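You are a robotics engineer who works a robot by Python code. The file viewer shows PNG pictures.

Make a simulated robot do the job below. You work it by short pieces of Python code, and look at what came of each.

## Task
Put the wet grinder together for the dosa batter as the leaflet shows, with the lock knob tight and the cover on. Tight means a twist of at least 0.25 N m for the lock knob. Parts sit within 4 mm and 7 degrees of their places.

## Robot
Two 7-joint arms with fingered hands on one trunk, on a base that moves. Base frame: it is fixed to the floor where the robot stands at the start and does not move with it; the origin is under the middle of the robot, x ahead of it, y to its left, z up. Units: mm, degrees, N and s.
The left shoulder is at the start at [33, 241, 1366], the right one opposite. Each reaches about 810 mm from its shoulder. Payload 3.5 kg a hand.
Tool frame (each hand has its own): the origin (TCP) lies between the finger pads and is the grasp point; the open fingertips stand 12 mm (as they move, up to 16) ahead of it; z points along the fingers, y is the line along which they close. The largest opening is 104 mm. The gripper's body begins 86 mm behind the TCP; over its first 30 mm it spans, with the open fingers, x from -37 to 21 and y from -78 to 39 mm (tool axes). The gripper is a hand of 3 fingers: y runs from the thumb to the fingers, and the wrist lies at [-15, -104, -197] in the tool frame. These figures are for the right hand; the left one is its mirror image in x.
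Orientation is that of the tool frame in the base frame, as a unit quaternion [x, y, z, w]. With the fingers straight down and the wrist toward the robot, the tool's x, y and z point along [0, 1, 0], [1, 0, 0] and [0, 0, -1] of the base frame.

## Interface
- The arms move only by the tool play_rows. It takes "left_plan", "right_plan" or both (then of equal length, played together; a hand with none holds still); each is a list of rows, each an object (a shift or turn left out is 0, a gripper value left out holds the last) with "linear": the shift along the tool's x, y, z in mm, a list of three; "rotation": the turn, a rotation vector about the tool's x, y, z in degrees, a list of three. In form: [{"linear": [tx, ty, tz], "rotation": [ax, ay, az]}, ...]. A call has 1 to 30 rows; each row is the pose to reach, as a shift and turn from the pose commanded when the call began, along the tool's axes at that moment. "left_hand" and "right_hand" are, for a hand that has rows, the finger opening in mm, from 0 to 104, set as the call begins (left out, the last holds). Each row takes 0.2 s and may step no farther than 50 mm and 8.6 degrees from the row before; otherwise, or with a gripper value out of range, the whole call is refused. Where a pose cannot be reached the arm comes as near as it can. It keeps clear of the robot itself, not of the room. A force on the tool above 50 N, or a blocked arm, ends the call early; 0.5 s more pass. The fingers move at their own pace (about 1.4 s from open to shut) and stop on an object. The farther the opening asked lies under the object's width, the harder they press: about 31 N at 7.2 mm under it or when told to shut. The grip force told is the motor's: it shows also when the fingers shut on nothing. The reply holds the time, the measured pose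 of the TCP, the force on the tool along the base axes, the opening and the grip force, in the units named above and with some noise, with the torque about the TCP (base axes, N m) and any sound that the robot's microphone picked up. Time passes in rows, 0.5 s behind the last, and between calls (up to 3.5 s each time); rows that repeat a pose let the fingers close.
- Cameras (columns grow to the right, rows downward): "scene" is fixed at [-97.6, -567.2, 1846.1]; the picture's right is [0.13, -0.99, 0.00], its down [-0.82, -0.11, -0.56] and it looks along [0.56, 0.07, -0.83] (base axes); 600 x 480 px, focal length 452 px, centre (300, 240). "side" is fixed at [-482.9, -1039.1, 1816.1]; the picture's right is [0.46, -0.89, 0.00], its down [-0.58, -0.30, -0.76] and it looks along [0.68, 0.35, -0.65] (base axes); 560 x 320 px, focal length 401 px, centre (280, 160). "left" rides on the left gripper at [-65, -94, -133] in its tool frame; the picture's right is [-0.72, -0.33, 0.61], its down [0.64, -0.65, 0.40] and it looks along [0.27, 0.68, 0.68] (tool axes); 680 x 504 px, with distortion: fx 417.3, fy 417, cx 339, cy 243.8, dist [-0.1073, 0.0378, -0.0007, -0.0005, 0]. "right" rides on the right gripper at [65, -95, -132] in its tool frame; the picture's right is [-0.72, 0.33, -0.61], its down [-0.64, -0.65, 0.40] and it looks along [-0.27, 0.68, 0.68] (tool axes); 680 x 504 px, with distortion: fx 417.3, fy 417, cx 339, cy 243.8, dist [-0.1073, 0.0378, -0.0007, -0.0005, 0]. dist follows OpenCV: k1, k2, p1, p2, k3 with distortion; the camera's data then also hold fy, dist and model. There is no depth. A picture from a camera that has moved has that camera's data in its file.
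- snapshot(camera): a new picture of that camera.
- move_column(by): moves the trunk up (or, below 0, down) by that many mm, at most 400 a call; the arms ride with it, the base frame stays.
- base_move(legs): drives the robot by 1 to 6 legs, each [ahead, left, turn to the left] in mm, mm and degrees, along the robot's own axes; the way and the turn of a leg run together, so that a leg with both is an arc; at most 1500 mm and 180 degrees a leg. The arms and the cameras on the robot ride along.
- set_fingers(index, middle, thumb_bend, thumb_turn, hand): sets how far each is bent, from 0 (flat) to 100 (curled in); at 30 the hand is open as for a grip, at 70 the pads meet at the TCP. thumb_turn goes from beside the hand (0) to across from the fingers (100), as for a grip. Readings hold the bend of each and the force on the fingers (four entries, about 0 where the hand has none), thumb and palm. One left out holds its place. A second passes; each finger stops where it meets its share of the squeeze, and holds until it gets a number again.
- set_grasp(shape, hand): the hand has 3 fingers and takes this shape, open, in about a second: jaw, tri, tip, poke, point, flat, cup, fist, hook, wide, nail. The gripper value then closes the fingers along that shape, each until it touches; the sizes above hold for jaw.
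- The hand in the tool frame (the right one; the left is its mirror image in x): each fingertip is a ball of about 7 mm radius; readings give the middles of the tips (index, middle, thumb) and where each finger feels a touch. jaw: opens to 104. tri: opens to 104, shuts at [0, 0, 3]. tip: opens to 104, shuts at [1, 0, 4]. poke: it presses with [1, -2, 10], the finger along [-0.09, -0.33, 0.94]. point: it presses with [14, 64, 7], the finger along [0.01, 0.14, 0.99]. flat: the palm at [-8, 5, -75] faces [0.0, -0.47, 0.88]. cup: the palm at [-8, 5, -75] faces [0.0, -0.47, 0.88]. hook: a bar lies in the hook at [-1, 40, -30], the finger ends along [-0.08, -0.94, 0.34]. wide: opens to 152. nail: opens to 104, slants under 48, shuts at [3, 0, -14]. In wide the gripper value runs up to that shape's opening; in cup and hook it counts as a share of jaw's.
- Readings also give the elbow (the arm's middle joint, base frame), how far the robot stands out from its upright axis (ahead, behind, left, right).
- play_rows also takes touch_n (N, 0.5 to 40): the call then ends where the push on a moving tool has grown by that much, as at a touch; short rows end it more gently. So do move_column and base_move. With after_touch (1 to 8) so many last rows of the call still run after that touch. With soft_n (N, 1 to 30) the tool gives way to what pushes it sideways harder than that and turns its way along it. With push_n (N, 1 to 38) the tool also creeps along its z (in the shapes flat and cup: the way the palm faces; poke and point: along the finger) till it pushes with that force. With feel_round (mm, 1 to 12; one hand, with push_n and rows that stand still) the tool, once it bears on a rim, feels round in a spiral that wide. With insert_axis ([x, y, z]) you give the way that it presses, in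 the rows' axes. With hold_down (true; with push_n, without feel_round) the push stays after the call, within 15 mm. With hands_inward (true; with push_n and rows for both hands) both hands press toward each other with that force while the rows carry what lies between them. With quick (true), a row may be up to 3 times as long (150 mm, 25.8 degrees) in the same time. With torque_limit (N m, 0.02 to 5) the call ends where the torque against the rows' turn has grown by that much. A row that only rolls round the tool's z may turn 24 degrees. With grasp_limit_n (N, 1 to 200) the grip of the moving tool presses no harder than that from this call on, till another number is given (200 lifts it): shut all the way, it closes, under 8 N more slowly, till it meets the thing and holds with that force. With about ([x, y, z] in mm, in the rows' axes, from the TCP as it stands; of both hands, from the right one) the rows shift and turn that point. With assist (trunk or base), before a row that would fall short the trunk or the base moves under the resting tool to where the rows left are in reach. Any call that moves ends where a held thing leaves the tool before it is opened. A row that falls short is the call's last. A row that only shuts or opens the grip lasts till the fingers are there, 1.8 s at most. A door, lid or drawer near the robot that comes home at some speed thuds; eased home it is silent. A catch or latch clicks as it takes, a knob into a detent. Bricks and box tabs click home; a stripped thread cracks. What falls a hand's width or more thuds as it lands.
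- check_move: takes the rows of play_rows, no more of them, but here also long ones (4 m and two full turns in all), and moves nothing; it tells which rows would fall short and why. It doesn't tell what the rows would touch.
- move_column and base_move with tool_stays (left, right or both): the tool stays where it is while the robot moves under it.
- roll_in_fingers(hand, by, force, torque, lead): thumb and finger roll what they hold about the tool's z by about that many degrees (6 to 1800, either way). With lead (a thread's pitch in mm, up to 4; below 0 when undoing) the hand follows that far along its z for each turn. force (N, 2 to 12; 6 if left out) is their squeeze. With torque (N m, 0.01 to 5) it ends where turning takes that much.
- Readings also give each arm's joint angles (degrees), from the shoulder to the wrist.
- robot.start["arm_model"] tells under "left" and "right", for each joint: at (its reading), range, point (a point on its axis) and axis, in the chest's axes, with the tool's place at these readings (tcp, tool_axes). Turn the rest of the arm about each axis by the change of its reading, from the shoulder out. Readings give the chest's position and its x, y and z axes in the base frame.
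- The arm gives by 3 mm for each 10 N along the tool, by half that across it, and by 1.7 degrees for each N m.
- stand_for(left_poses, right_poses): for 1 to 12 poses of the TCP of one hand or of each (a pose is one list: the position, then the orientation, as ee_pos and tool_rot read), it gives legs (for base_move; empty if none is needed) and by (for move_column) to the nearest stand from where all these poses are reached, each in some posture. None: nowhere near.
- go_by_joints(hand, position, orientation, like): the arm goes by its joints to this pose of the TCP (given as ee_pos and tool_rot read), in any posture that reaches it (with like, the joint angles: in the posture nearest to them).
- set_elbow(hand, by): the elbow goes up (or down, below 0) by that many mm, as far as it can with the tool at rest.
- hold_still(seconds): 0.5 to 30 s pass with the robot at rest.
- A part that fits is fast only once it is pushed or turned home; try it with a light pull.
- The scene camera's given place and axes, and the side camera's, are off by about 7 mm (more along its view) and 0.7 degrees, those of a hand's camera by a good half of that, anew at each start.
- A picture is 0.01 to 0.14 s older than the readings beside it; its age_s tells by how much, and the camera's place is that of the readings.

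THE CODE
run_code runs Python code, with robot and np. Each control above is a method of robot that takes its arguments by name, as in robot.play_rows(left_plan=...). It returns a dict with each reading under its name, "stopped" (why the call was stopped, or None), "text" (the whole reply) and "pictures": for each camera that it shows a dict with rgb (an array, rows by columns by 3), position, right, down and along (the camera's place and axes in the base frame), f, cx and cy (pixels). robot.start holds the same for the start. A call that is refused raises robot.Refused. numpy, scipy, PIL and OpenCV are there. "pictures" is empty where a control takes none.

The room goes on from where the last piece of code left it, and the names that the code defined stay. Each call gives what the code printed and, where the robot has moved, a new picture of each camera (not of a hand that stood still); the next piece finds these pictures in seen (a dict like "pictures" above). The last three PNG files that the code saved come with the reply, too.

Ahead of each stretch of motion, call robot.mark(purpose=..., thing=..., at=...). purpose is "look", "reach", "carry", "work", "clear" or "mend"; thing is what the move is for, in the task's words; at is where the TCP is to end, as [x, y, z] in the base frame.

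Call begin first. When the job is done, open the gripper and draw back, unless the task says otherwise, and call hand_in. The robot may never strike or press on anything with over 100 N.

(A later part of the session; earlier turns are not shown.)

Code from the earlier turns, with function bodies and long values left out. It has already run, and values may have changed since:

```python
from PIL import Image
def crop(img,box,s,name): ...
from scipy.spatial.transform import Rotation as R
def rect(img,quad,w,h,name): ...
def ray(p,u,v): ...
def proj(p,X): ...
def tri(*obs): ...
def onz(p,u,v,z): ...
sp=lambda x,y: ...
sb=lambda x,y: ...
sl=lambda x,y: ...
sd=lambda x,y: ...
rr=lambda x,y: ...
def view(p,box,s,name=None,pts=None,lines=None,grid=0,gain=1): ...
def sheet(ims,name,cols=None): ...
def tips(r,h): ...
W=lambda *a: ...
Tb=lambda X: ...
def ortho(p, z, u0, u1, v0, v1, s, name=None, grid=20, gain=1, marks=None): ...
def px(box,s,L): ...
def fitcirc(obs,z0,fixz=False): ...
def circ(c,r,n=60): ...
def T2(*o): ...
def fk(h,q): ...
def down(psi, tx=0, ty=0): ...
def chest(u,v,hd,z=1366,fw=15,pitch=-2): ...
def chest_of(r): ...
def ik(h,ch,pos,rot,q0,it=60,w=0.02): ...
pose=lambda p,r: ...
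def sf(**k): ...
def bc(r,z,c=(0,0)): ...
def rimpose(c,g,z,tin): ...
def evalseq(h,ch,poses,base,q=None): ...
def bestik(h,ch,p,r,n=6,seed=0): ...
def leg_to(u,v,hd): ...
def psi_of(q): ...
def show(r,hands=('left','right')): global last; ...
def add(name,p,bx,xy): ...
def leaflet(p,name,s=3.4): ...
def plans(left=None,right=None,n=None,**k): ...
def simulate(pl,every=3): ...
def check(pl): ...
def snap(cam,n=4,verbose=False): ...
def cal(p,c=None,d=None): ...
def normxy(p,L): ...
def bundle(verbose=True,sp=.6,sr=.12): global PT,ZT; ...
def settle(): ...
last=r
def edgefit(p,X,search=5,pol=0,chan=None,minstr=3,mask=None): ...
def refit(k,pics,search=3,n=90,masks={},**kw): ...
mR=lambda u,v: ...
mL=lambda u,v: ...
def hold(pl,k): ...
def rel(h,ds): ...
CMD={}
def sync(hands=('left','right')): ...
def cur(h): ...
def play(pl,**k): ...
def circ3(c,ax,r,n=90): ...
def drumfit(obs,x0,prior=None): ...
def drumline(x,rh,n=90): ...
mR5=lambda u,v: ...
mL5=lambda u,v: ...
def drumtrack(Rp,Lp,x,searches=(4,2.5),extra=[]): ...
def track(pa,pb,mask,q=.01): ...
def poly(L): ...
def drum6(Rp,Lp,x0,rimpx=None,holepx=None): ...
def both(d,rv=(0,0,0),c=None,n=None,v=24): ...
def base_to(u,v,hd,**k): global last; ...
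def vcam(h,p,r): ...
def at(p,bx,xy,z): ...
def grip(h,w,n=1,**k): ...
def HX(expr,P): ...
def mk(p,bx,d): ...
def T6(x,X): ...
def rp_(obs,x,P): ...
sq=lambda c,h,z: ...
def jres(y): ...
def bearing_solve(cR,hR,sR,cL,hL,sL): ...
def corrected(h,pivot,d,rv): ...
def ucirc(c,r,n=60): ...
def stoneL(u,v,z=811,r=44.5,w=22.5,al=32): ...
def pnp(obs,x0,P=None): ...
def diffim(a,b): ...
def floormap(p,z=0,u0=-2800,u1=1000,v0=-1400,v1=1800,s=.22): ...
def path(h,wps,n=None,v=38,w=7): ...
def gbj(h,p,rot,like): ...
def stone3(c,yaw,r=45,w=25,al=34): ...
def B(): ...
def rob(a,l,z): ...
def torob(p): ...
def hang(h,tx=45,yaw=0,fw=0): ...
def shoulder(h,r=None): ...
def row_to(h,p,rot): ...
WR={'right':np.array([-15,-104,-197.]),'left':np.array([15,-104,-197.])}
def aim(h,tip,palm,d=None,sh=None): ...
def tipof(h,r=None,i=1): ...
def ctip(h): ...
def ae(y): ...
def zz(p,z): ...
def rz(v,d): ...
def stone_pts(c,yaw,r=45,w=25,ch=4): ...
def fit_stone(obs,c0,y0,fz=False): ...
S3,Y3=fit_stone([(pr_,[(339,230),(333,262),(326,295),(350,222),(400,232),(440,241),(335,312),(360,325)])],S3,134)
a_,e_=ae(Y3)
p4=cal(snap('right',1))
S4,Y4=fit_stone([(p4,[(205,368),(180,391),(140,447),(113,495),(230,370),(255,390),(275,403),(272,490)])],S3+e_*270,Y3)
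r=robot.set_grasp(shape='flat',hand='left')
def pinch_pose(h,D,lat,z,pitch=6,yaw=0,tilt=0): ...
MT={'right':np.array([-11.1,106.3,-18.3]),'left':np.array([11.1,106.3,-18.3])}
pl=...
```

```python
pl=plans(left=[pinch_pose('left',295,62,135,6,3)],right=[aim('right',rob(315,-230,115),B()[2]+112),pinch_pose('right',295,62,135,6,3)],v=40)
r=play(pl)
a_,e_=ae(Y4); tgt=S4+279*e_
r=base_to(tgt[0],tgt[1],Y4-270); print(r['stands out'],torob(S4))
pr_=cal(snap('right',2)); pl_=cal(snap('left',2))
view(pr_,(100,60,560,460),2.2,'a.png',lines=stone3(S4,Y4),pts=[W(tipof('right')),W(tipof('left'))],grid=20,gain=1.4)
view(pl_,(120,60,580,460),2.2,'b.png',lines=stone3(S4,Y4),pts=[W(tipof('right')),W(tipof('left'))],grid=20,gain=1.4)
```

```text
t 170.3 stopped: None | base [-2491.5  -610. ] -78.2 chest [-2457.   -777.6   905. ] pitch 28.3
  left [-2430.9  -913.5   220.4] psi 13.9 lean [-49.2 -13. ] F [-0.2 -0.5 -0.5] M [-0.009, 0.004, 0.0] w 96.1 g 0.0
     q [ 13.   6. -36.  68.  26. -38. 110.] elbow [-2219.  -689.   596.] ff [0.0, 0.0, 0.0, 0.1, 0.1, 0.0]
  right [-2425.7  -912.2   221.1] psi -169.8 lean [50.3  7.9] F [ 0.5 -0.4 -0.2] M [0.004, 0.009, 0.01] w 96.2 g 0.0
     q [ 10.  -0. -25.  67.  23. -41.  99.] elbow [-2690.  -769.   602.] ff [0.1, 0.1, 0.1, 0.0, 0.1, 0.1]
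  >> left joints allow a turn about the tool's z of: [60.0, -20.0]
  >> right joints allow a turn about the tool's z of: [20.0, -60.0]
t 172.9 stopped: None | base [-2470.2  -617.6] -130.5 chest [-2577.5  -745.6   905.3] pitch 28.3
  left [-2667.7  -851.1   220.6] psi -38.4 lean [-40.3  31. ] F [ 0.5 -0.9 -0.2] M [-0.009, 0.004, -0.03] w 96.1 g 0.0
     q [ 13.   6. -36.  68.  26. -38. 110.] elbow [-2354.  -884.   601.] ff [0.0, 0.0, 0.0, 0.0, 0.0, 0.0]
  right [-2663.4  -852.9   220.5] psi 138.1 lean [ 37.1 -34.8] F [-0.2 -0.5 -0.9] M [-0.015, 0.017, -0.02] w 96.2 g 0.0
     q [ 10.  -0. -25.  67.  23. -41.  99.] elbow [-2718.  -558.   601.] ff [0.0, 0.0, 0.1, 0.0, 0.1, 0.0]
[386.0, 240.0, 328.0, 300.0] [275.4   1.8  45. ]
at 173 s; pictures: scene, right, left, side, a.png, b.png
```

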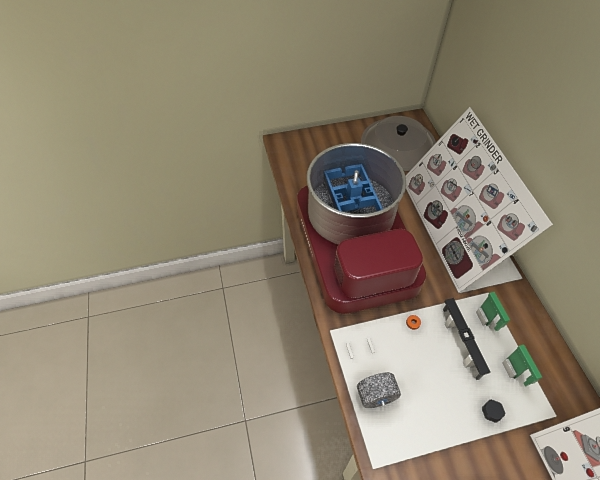

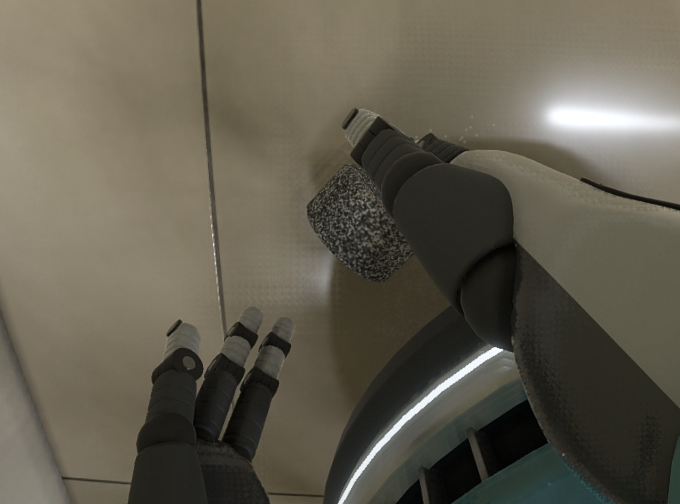

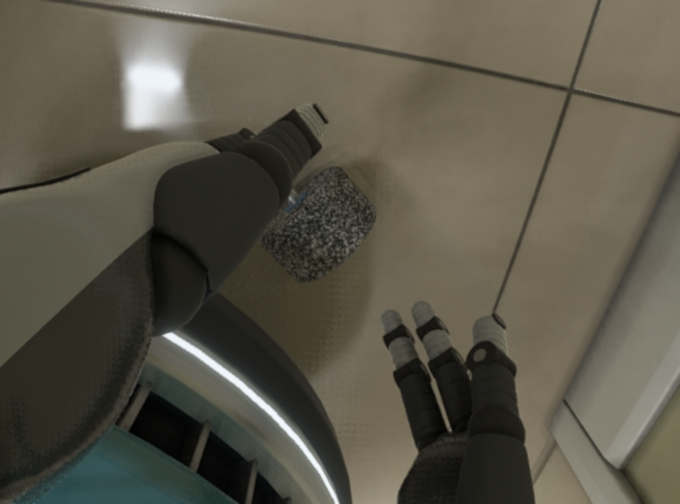

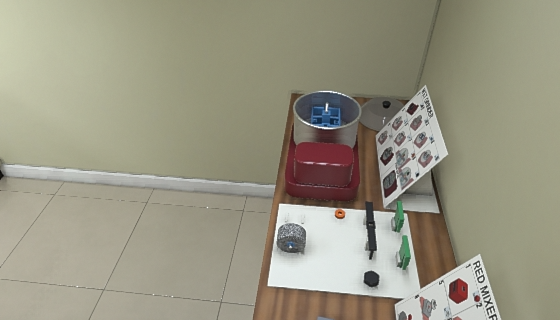

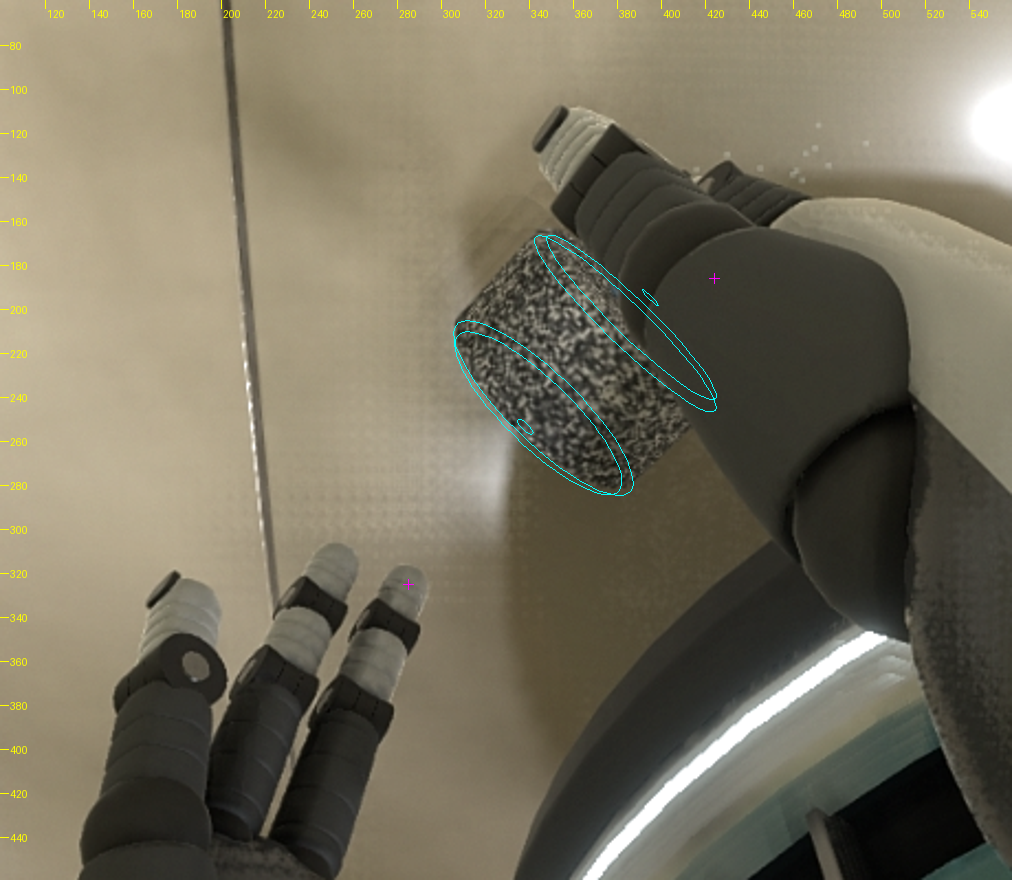

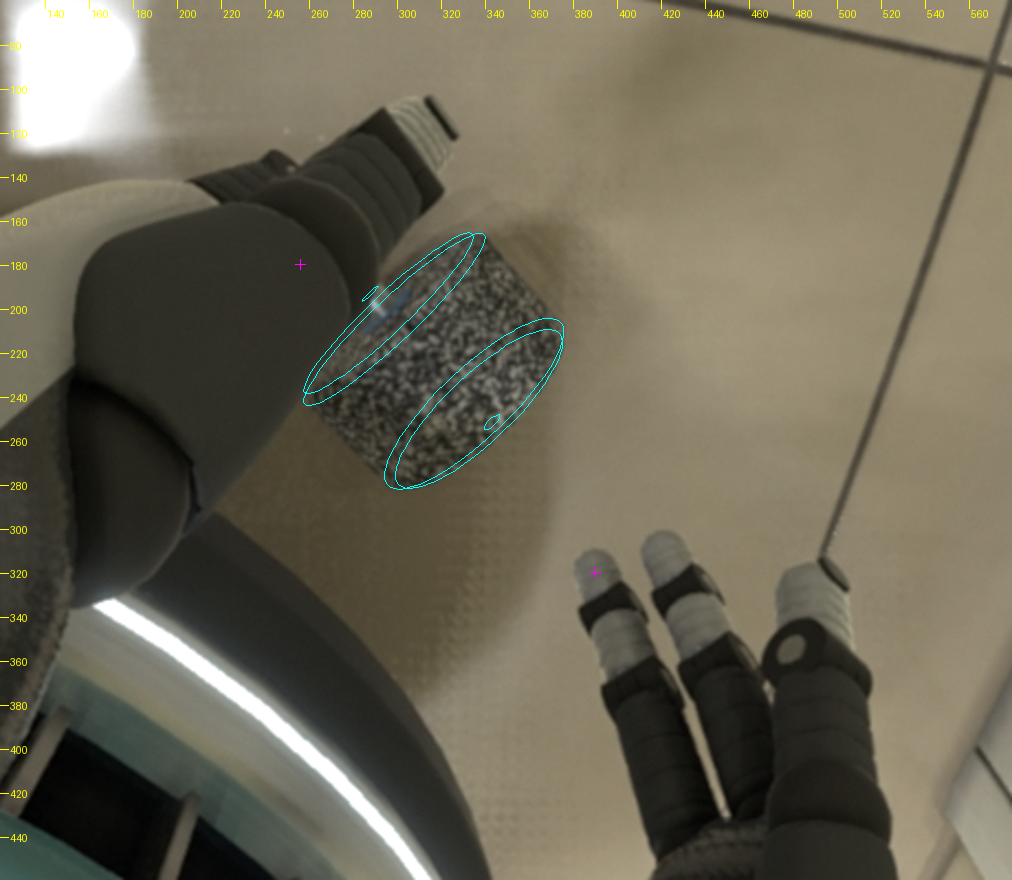

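```python
view(pr_,(290,150,430,295),6,'a.png',lines=None,grid=10,gain=1.5)
view(pl_,(250,150,390,295),6,'b.png',lines=None,grid=10,gain=1.5)
sync()
```

```text
cmd left [-2667.2  -851.    221.3] -38.29 [-40.44, 30.93]
cmd right [-2664.   -853.4   220.7] 137.98 [37.06, -34.89]
at 173 s; pictures: scene, side, a.png, b.png
```

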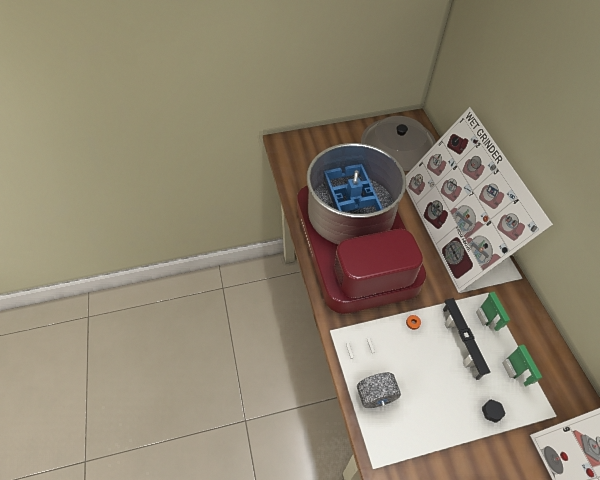

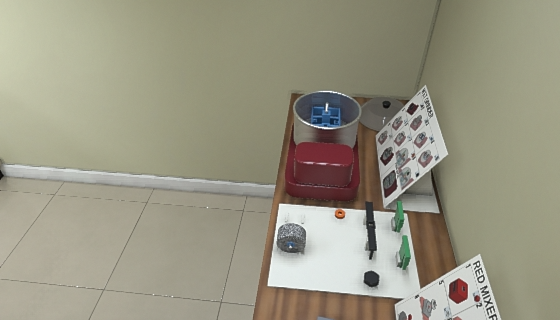

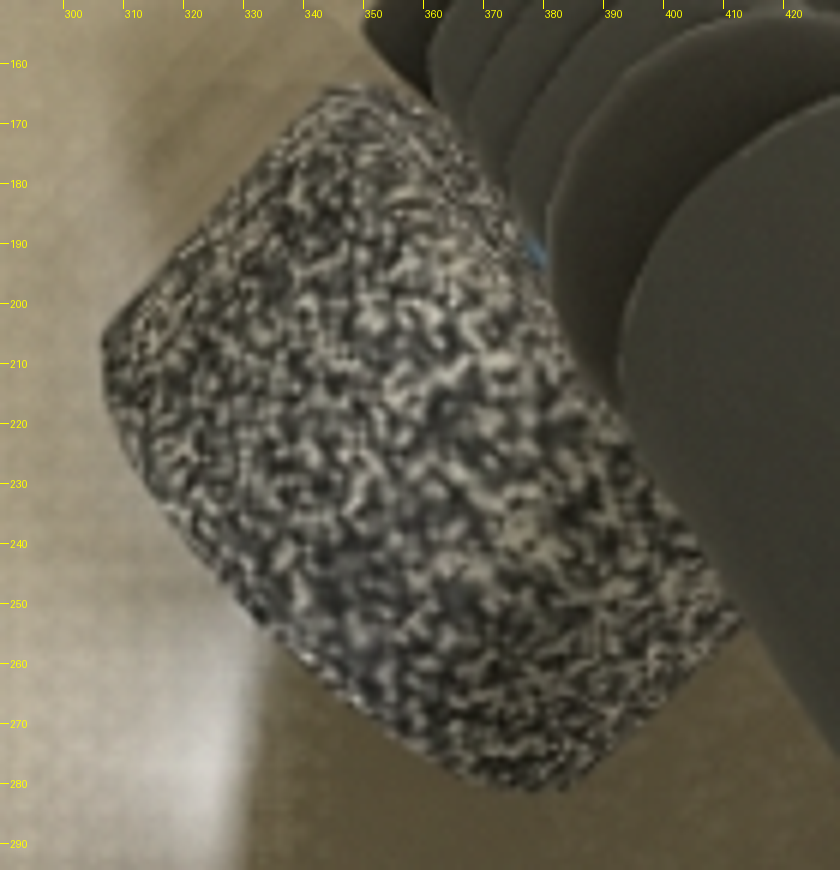

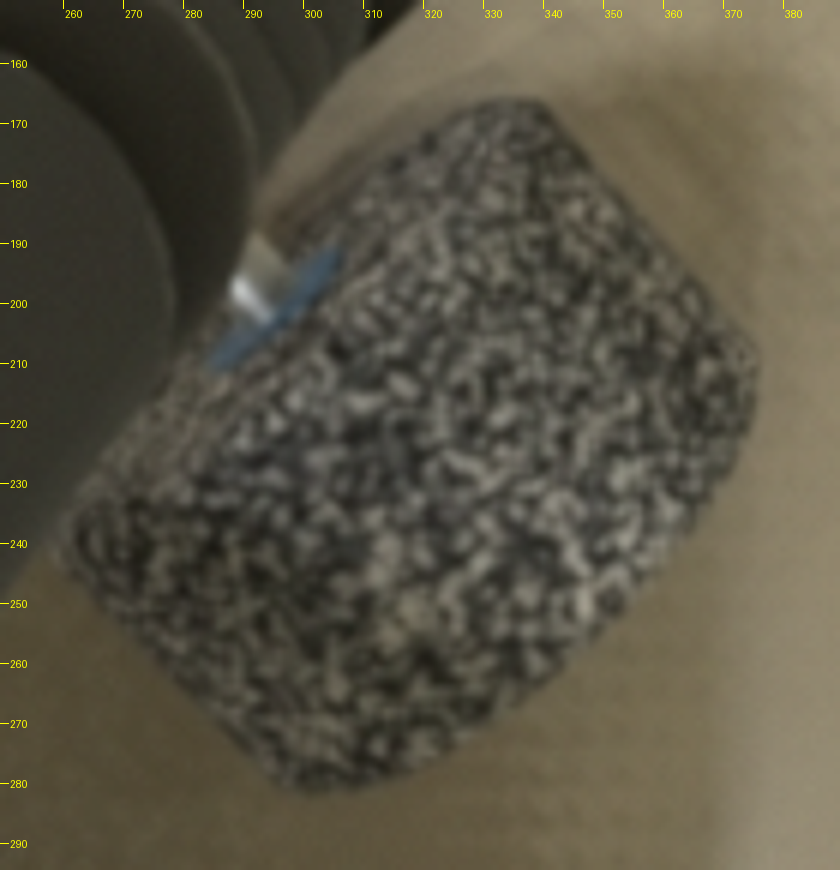

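```python
oR=(pr_,[(340,167),(325,184),(309,202),(307,217),(320,240),(340,262),(365,278.5),(390,276),(410,257),(352,163.5)])
oL=(pl_,[(343,170),(357,187),(373,205),(374,222),(358,246),(335,267),(310,281),(290,277),(262,248),(325,168)])
fit_stone([oR],S4,Y4); fit_stone([oL],S4,Y4); S5,Y5=fit_stone([oR,oL],S4,Y4); print(torob(S5),Y5-270-B()[2])
print(torob(ctip('left')),torob(ctip('right')),torob(shoulder('left')),torob(shoulder('right')))
a_,e_=ae(Y5)
def pp(h,lat,z,fw=0,pitch=6,yaw=3,S=None,tilt=0):
    S=S5 if S is None else S; s=1 if h=='left' else -1
    _,rot=pinch_pose(h,torob(S5)[0],32,72,pitch,yaw,tilt); tip=zz(S-s*lat*a_-fw*e_,z)
    return tip-Tb(rot.apply(MT[h])),rot
for lat,z,pt in [(38,70,6),(32,72,6),(32,71,6),(32,70,6),(32,71,4),(32,70,4),(23,74,6),(23,73,6),(23,73,4)]:
    t=robot.check_move(**{h+'_plan':[row_to(h,*pp(h,45,100,pitch=pt)),row_to(h,*pp(h,lat,z,pitch=pt))] for h in('left','right')})['text']
    print(lat,z,pt,[l[:130] for l in t.split('\n') if 'fingertips' not in l])
```

```text
[-2649.9, -828.6, 138.6] [0.4, -0.1, -0.5, -0.5, 0.3, 0.9, -0.1, 0.1, -0.2, 0.7]
[-2647.4, -827.8, 138.9] [0.4, 0.0, 0.4, 0.3, 0.5, 0.3, -0.0, 1.1, 0.4, 1.1]
[-2648.7, -828.2, 139.0] [1.7, 1.3, 1.0, -0.6, -0.4, 0.1, -1.1, -1.3, -1.5, 2.2, -0.9, -1.4, -1.0, -1.1, -0.6, -0.5, -0.4, 2.5, 1.6, 1.6]
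[276.    1.1  45. ] -0.5122139319603889
[291.5  66.2 135.2] [292.  -58.8 134.6] [184.4 242.1 895.9] [ 184.8 -238.9  895.8]
38 70 6 ['every row is in reach']
32 72 6 ['every row is in reach']
32 71 6 ['every row is in reach']
32 70 6 ['every row is in reach']
32 71 4 ['every row is in reach']
32 70 4 ['every row is in reach']
23 74 6 ['every row is in reach']
23 73 6 ['every row is in reach']
23 73 4 ['every row is in reach']
at 173 s; pictures: scene, side
```

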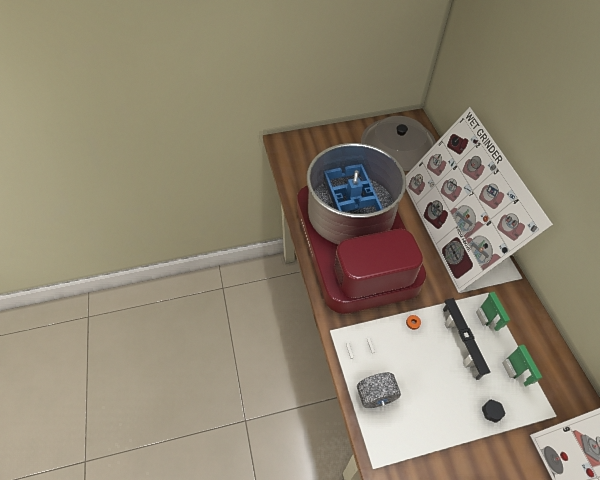

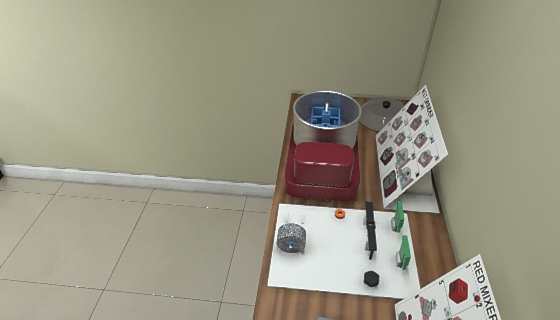

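```python
pl=plans(left=[pp('left',47,100,pitch=5),pp('left',38,69,pitch=5)],right=[pp('right',47,100,pitch=5),pp('right',38,69,pitch=5)],v=16)
r=play(hold(pl,2)); 
def rep():
    for h in('left','right'):
        t=tipof(h)-S5; ti=tipof(h,i=0)-S5; print(h,'mid a,fw,z',round(t@a_,1),round(-t@e_,1),round(tipof(h)[2],1),'idx',round(ti@a_,1),round(-ti@e_,1),round(tipof(h,i=0)[2],1),last[h+'_fingertips'][:2],last[h+'_bend'],'F a,fw,z',np.round([Tb(last[h+'_wrist_force'])@a_,-Tb(last[h+'_wrist_force'])@e_,last[h+'_wrist_force'][2]],1).tolist())
    print([l for l in last['text'].split('\n') if 'touch' in l])
rep()
def look2(S=None,Y=None,n=1):
    global pr_,pl_
    pr_=cal(snap('right',n)); pl_=cal(snap('left',n)); L=stone3(S5 if S is None else S,Y5 if Y is None else Y)
    A=view(pr_,(260,130,480,380),3,lines=L,pts=[W(tipof('left'))],grid=20,gain=1.5); Bm=view(pl_,(200,130,420,380),3,lines=L,pts=[W(tipof('right'))],grid=20,gain=1.5)
    im=Image.new('RGB',(A.width*2,A.height)); im.paste(Bm,(0,0)); im.paste(A,(A.width,0)); im.save('a.png')
look2()
```

```text
t 174.9 stopped: None | base [-2470.2  -617.6] -130.5 chest [-2577.4  -745.7   905.4] pitch 28.3
  left [-2678.1  -822.7   156. ] psi -35.8 lean [-40.7  31.6] F [-0.4  0.3 -0.4] M [0.0, 0.0, -0.02] w 96.1 g 0.0
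     q [ 30.  -9. -37.  17.  67. -17.  66.] elbow [-2474.  -904.   599.] ff [0.0, 0.1, 0.0, 0.0, 0.0, 0.0]
  right [-2639.   -856.    155.7] psi 135.5 lean [ 37.6 -35.2] F [-0.3 -0.2 -0.5] M [0.0, 0.0, 0.01] w 96.2 g 0.0
     q [ 30.  -8. -35.  18.  66. -17.  65.] elbow [-2745.  -668.   602.] ff [0.0, 0.0, 0.0, 0.1, 0.0, 0.1]
  >> left joints allow a turn about the tool's z of: [0.0, 0.0]
  >> right joints allow a turn about the tool's z of: [0.0, 0.0]
left mid a,fw,z -36.3 -1.0 69.3 idx -39.2 22.3 79.5 [[-12.2, 96.8, -24.6], [11.0, 105.7, -18.7]] [0.0, 0.0, 70.0, 0.0] F a,fw,z [0.5, 0.1, -0.4]
right mid a,fw,z 36.8 0.1 68.2 idx 38.9 21.7 79.8 [[10.4, 96.2, -24.6], [-11.1, 106.3, -18.3]] [0.0, 0.0, 32.0, 0.0] F a,fw,z [0.1, 0.3, -0.5]
[]
at 175 s; pictures: scene, right, left, side, a.png
```

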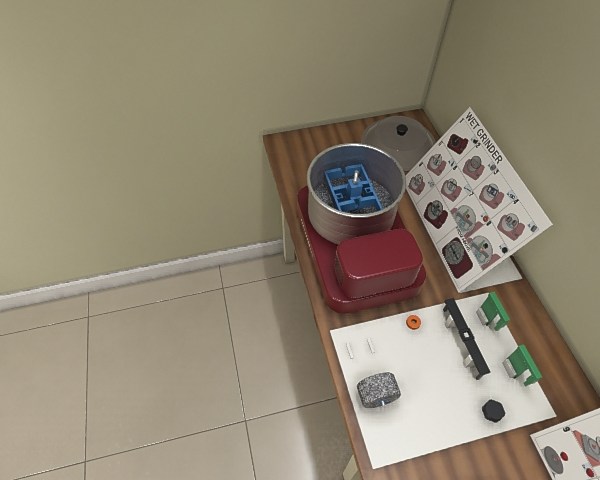

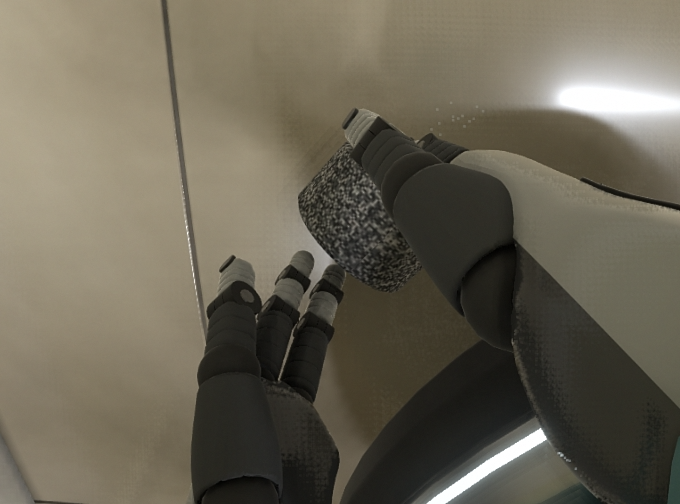

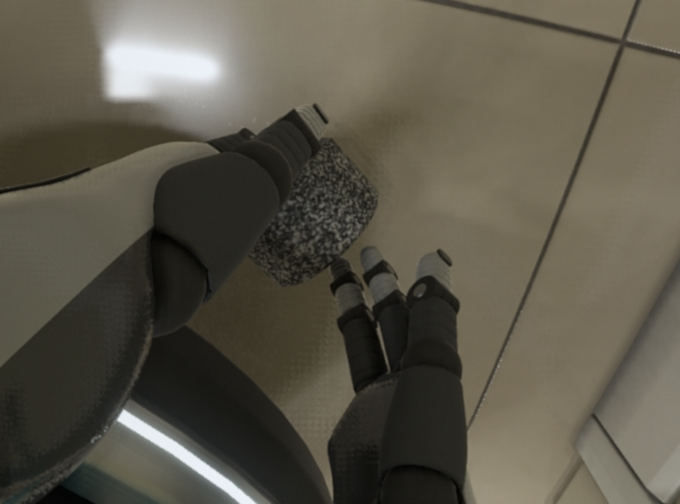

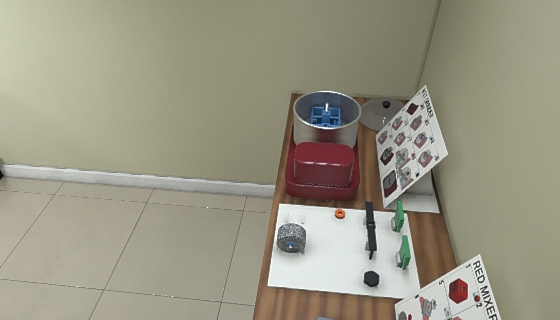

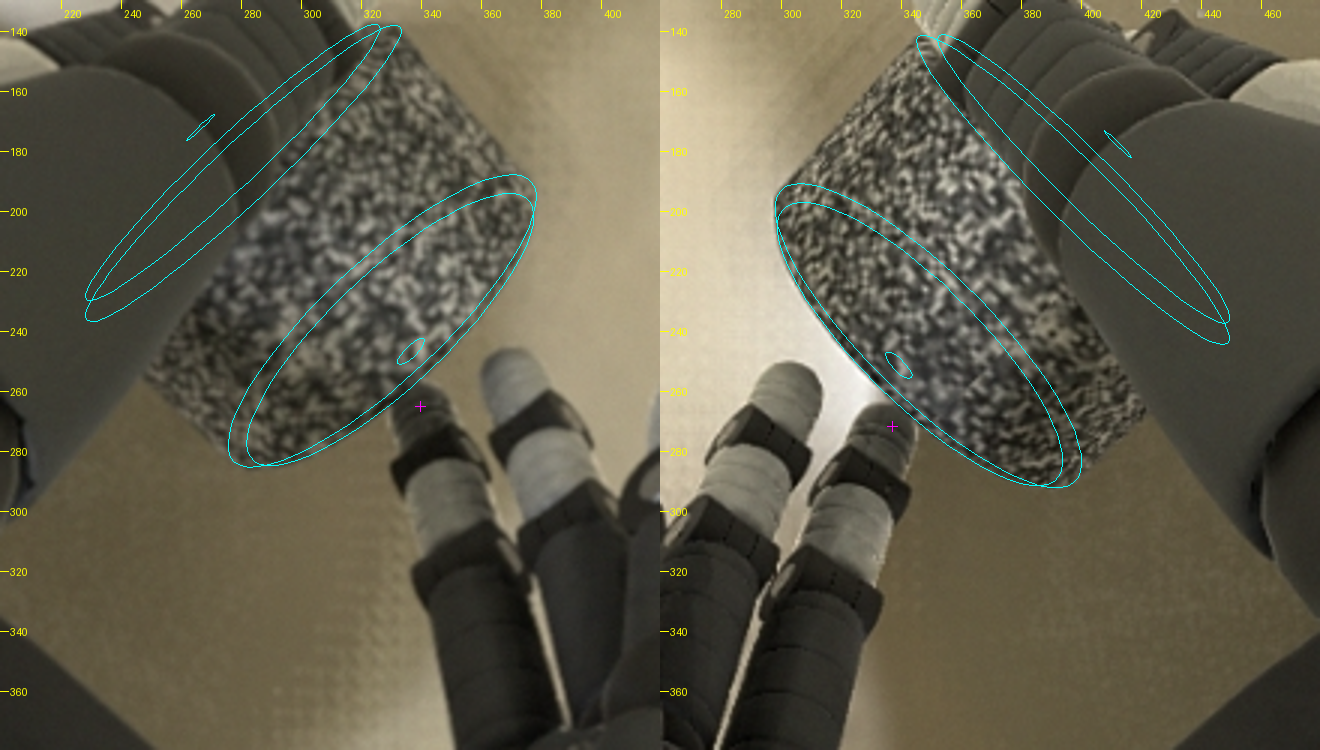

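```python
pl=plans(left=[pp('left',32,69.5,pitch=5),pp('left',26,70.5,pitch=5)],right=[pp('right',32,69.5,pitch=5),pp('right',26,70.5,pitch=5)],n=7)
r=play(hold(pl,3),touch_n=20); rep(); look2()
```

```text
t 177.4 stopped: None | base [-2470.3  -617.6] -130.5 chest [-2577.6  -745.8   905. ] pitch 28.3
  left [-2685.1  -816.3   156.2] psi -36.0 lean [-40.4  31.7] F [ 3.  -1.4  1.1] M [-0.142, -0.223, 0.01] w 0.1 g 0.0
     q [ 33. -12. -35.  11.  72. -15.  59.] elbow [-2495.  -898.   606.] ff [0.8, 2.3, 0.1, 0.0, 0.0, 0.0]
  right [-2631.6  -862.6   156.5] psi 135.6 lean [ 37.2 -35.1] F [-2.4  2.1  0.1] M [0.189, 0.259, 0.01] w 0.2 g 0.1
     q [ 32. -11. -36.  12.  71. -15.  61.] elbow [-2742.  -686.   603.] ff [1.3, 2.4, 0.1, 0.0, 0.0, 0.0]
  >> left joints allow a turn about the tool's z of: [0.0, 0.0]
  >> right joints allow a turn about the tool's z of: [0.0, 0.0]
left mid a,fw,z -30.4 -1.5 69.4 idx -30.8 22.0 80.4 [[-12.0, 96.9, -25.1], [11.3, 107.5, -20.9]] [0.0, 0.0, 70.0, 0.0] F a,fw,z [-3.2, -0.9, 1.1]
right mid a,fw,z 30.9 -0.3 70.7 idx 31.0 23.3 80.9 [[12.0, 97.2, -25.0], [-11.5, 106.9, -21.2]] [0.0, 0.0, 32.0, 0.0] F a,fw,z [3.2, -0.0, 0.1]
['left_touch: [[-11.0, 94.9, -18.7], [10.6, 104.6, -15.9], -]', 'right_touch: [[11.8, 94.9, -19.4], [-11.3, 105.3, -16.2], -]']
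at 177 s; pictures: scene, right, left, side, a.png
```

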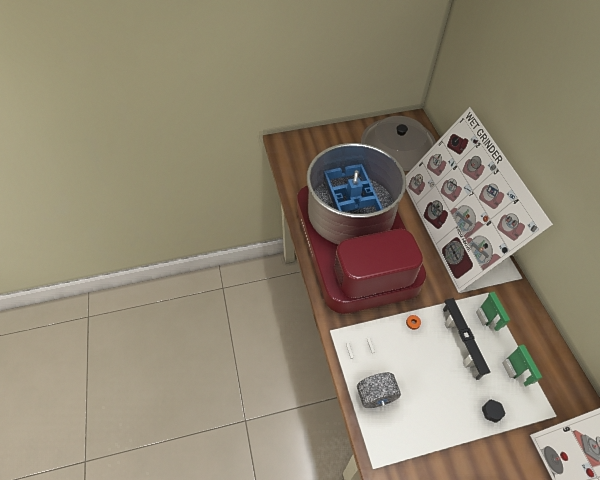

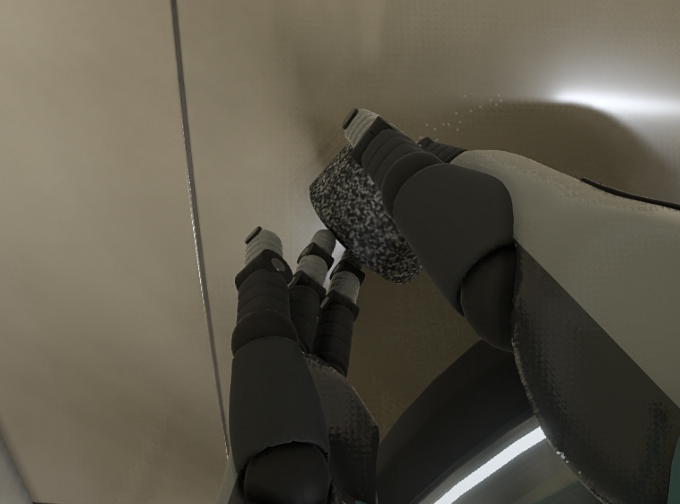

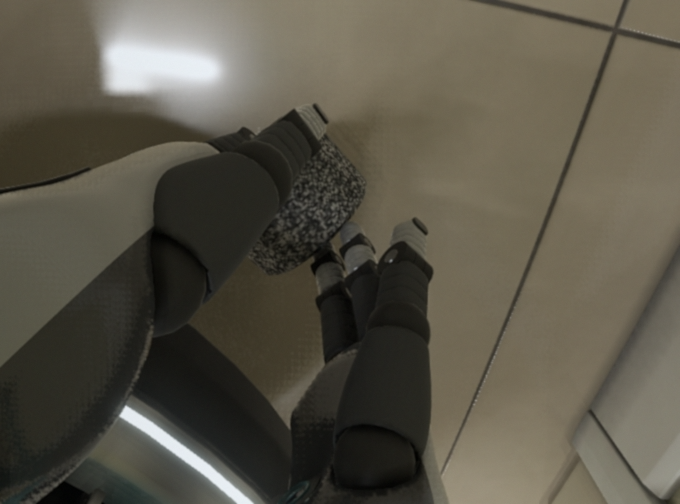

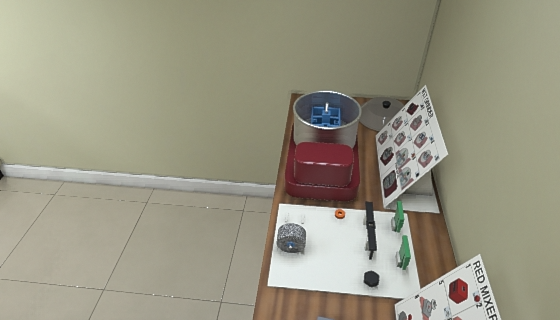

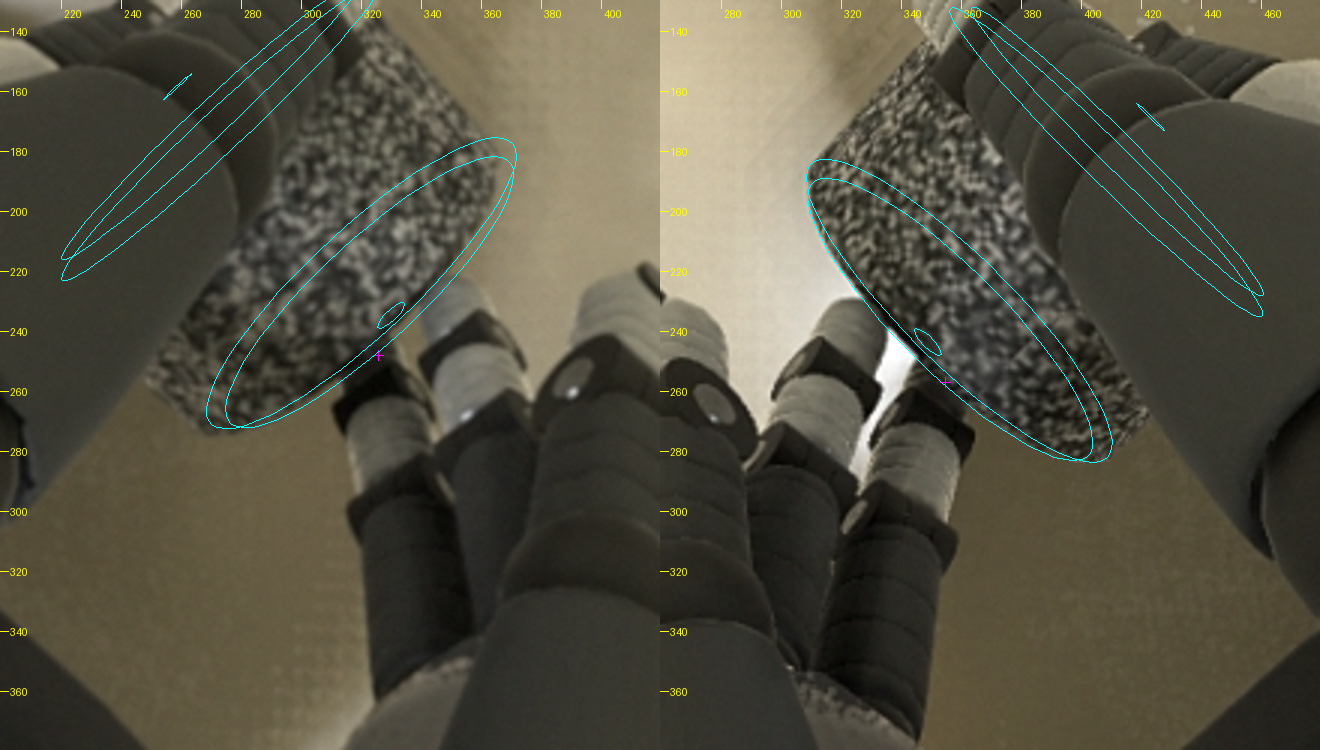

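```python
def flex(h,deg):
    s=1 if h=='left' else -1; wr=Tb(CMD[h][0]+CMD[h][1].apply(WR[h]))
    return corrected(h,wr,(0,0,0),s*deg*e_)
for h in('left','right'):
    p,rot=flex(h,2); print(h,(p+Tb(rot.apply(MT[h]))-S5)@a_,(p+Tb(rot.apply(MT[h])))[2])
pl=plans(left=[flex('left',2)],right=[flex('right',2)],n=6); check(pl)
```

```text
left -16.701946532333412 73.01352833046941
right 16.70199906906729 73.01653815796435
every row is in reach
left fingertips at the last pose, as now bent (base frame): [[-2146.0, -1774.0, 84.0], [-2140.0, -1752.0, 73.0], [-2151.0, -1802.0, 129.0]]
right fingertips at the last pose, as now bent (base frame): [[-2184.0, -1760.0, 84.0], [-2176.0, -1739.0, 73.0], [-2198.0, -1786.0, 130.0]]
at 177 s; pictures: scene, side
```

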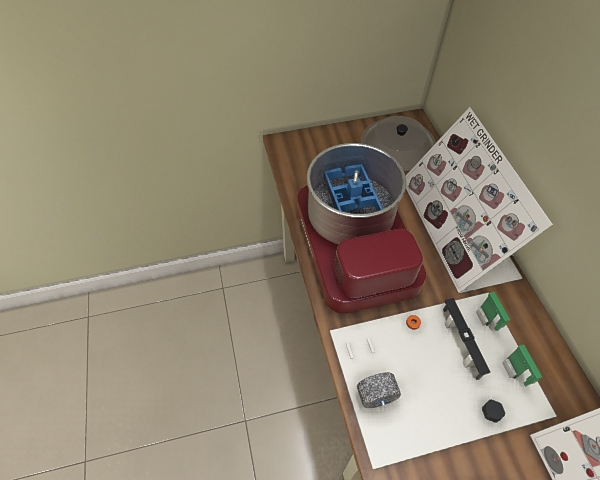

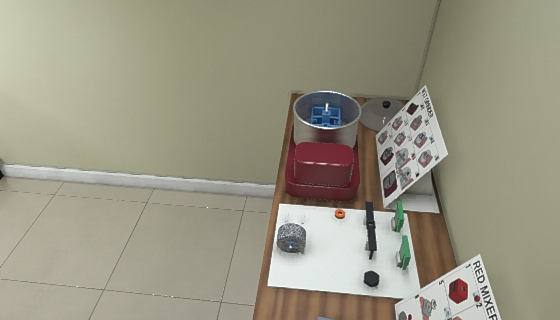

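```python
r=play(hold(pl,3),touch_n=20); rep(); look2()
```

```text
t 179.7 stopped: None | base [-2470.2  -617.6] -130.4 chest [-2577.4  -745.8   905.2] pitch 28.3
  left [-2685.1  -815.6   157.4] psi -36.3 lean [-40.5  31.8] F [ 9.  -7.3 -1. ] M [-0.59, -0.648, -0.07] w 0.1 g 0.0
     q [ 33. -12. -34.  10.  74. -15.  56.] elbow [-2495.  -904.   611.] ff [3.8, 7.5, 0.0, 0.0, 0.1, 0.1]
  right [-2630.8  -861.4   157.5] psi 136.5 lean [ 37.6 -34.9] F [-7.6  7.2 -0.1] M [0.644, 0.756, 0.07] w 0.2 g 0.0
     q [ 33. -12. -34.  10.  73. -15.  56.] elbow [-2745.  -688.   606.] ff [3.9, 7.4, 0.0, 0.1, 0.1, 0.1]
  >> left joints allow a turn about the tool's z of: [0.0, 0.0]
  >> right joints allow a turn about the tool's z of: [0.0, 0.0]
left mid a,fw,z -29.4 -1.7 70.1 idx -29.6 22.1 81.6 [[-12.3, 96.4, -25.1], [11.3, 107.5, -20.9]] [0.0, 0.0, 70.0, 0.0] F a,fw,z [-11.6, -0.4, -1.0]
right mid a,fw,z 30.8 -0.9 71.3 idx 30.7 22.7 81.6 [[12.0, 97.2, -25.0], [-11.5, 106.9, -21.2]] [0.0, 0.0, 32.0, 0.0] F a,fw,z [10.4, -0.5, -0.1]
['left_touch: [[-11.2, 95.8, -20.0], [11.7, 105.2, -17.3], -]', 'right_touch: [[11.0, 95.9, -19.9], [-11.1, 105.4, -16.9], -]']
at 180 s; pictures: scene, side, a.png
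```

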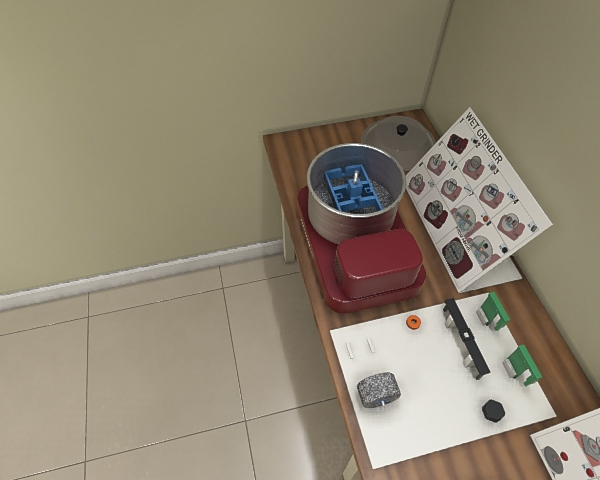

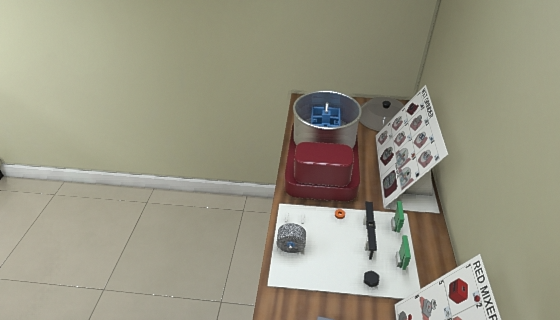

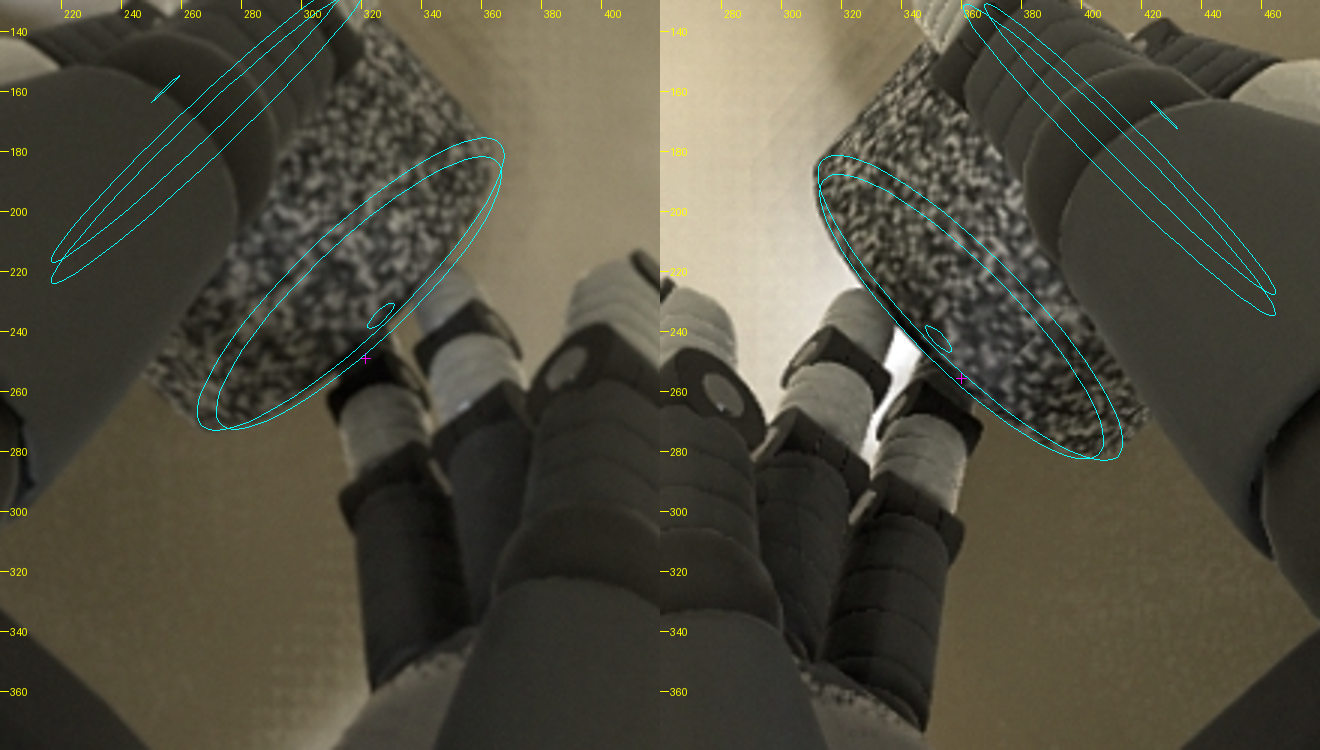

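```python
pl=plans(left=[flex('left',2.5)],right=[flex('right',2.5)],n=5); check(pl)
r=play(hold(pl,2)); rep()
if min(sum(r[h+'_finger forces'][:2]) for h in('left','right'))>16:
    r=play(hold(both(-4*e_+[0,0,16],n=8),3)); rep()
look2(S5-4*e_+[0,0,14])
```

```text
every row is in reach
left fingertips at the last pose, as now bent (base frame): [[-2157.0, -1770.0, 88.0], [-2150.0, -1748.0, 77.0], [-2159.0, -1799.0, 132.0]]
right fingertips at the last pose, as now bent (base frame): [[-2174.0, -1764.0, 87.0], [-2165.0, -1742.0, 77.0], [-2190.0, -1789.0, 133.0]]
t 182.9 stopped: None | base [-2470.2  -617.6] -130.4 chest [-2577.4  -745.8   904.8] pitch 28.3
  left [-2682.9  -815.5   157.4] psi -37.6 lean [-40.5  31.6] F [ 16.  -16.    2.5] M [-1.443, -1.472, -0.2] w 0.1 g 0.0
     q [ 34. -13. -32.   8.  78. -14.  50.] elbow [-2502.  -904.   608.] ff [8.6, 14.5, 0.0, 0.0, 0.1, 0.0]
  right [-2633.6  -862.3   157.1] psi 137.1 lean [ 37.6 -35.2] F [-16.6  13.    5.2] M [1.377, 1.713, 0.19] w 96.1 g 0.0
     q [ 34. -12. -32.   8.  77. -15.  51.] elbow [-2745.  -694.   608.] ff [8.9, 16.1, 0.1, 0.1, 0.1, 0.1]
  >> left joints allow a turn about the tool's z of: [0.0, 0.0]
  >> right joints allow a turn about the tool's z of: [0.0, 0.0]
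left mid a,fw,z -30.0 -2.4 70.4 idx -31.1 21.6 81.4 [[-12.4, 96.7, -24.4], [11.6, 106.8, -19.7]] [1.0, 0.0, 70.0, 0.0] F a,fw,z [-22.6, 1.6, 2.5]
right mid a,fw,z 30.9 2.6 69.5 idx 30.2 25.7 82.2 [[12.1, 95.2, -24.3], [-11.0, 107.3, -20.0]] [1.0, 0.0, 32.0, 0.0] F a,fw,z [21.0, 1.1, 5.2]
['left_touch: [[-9.7, 95.6, -20.9], [11.2, 104.0, -16.6], -]', 'right_touch: [[10.5, 96.0, -20.1], [-11.9, 105.7, -17.1], -]']
t 185.6 stopped: None | base [-2470.2  -617.6] -130.5 chest [-2578.7  -747.4   904.9] pitch 28.4
  left [-2686.8  -818.4   170.4] psi -36.6 lean [-40.6  32.2] F [ 15.4 -13.6  -4.7] M [-1.062, -1.107, -0.28] w 96.1 g 0.0
     q [ 29.  -1. -57.  33.  54. -18. 100.] elbow [-2437.  -911.   595.] ff [4.1, 17.7, 0.0, 0.0, 0.0, 0.0]
  right [-2634.2  -862.6   170. ] psi 135.8 lean [ 38.4 -34.9] F [-16.   13.   -4.6] M [0.924, 1.247, 0.27] w 96.1 g 0.1
     q [ 28.  -1. -56.  34.  53. -18. 100.] elbow [-2763.  -633.   596.] ff [4.0, 17.8, 0.0, 0.0, 0.1, 0.0]
  >> left joints allow a turn about the tool's z of: [0.0, -20.0]
  >> right joints allow a turn about the tool's z of: [20.0, 0.0]
left mid a,fw,z -29.0 2.7 82.8 idx -28.6 25.9 93.2 [[-12.4, 96.7, -24.4], [10.6, 107.1, -21.2]] [1.0, 0.0, 70.0, 0.0] F a,fw,z [-20.5, 0.2, -4.7]
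right mid a,fw,z 29.7 3.4 82.9 idx 28.4 25.0 93.4 [[11.2, 95.4, -23.3], [-10.2, 106.0, -20.4]] [1.0, 0.0, 32.0, 0.0] F a,fw,z [20.6, 0.7, -4.6]
['left_touch: [[-10.1, 96.6, -20.0], [10.8, 105.4, -17.9], -]', 'right_touch: [[10.2, 96.8, -18.2], [-10.9, 105.1, -15.9], -]']
at 186 s; pictures: scene, right, left, side, a.png
```

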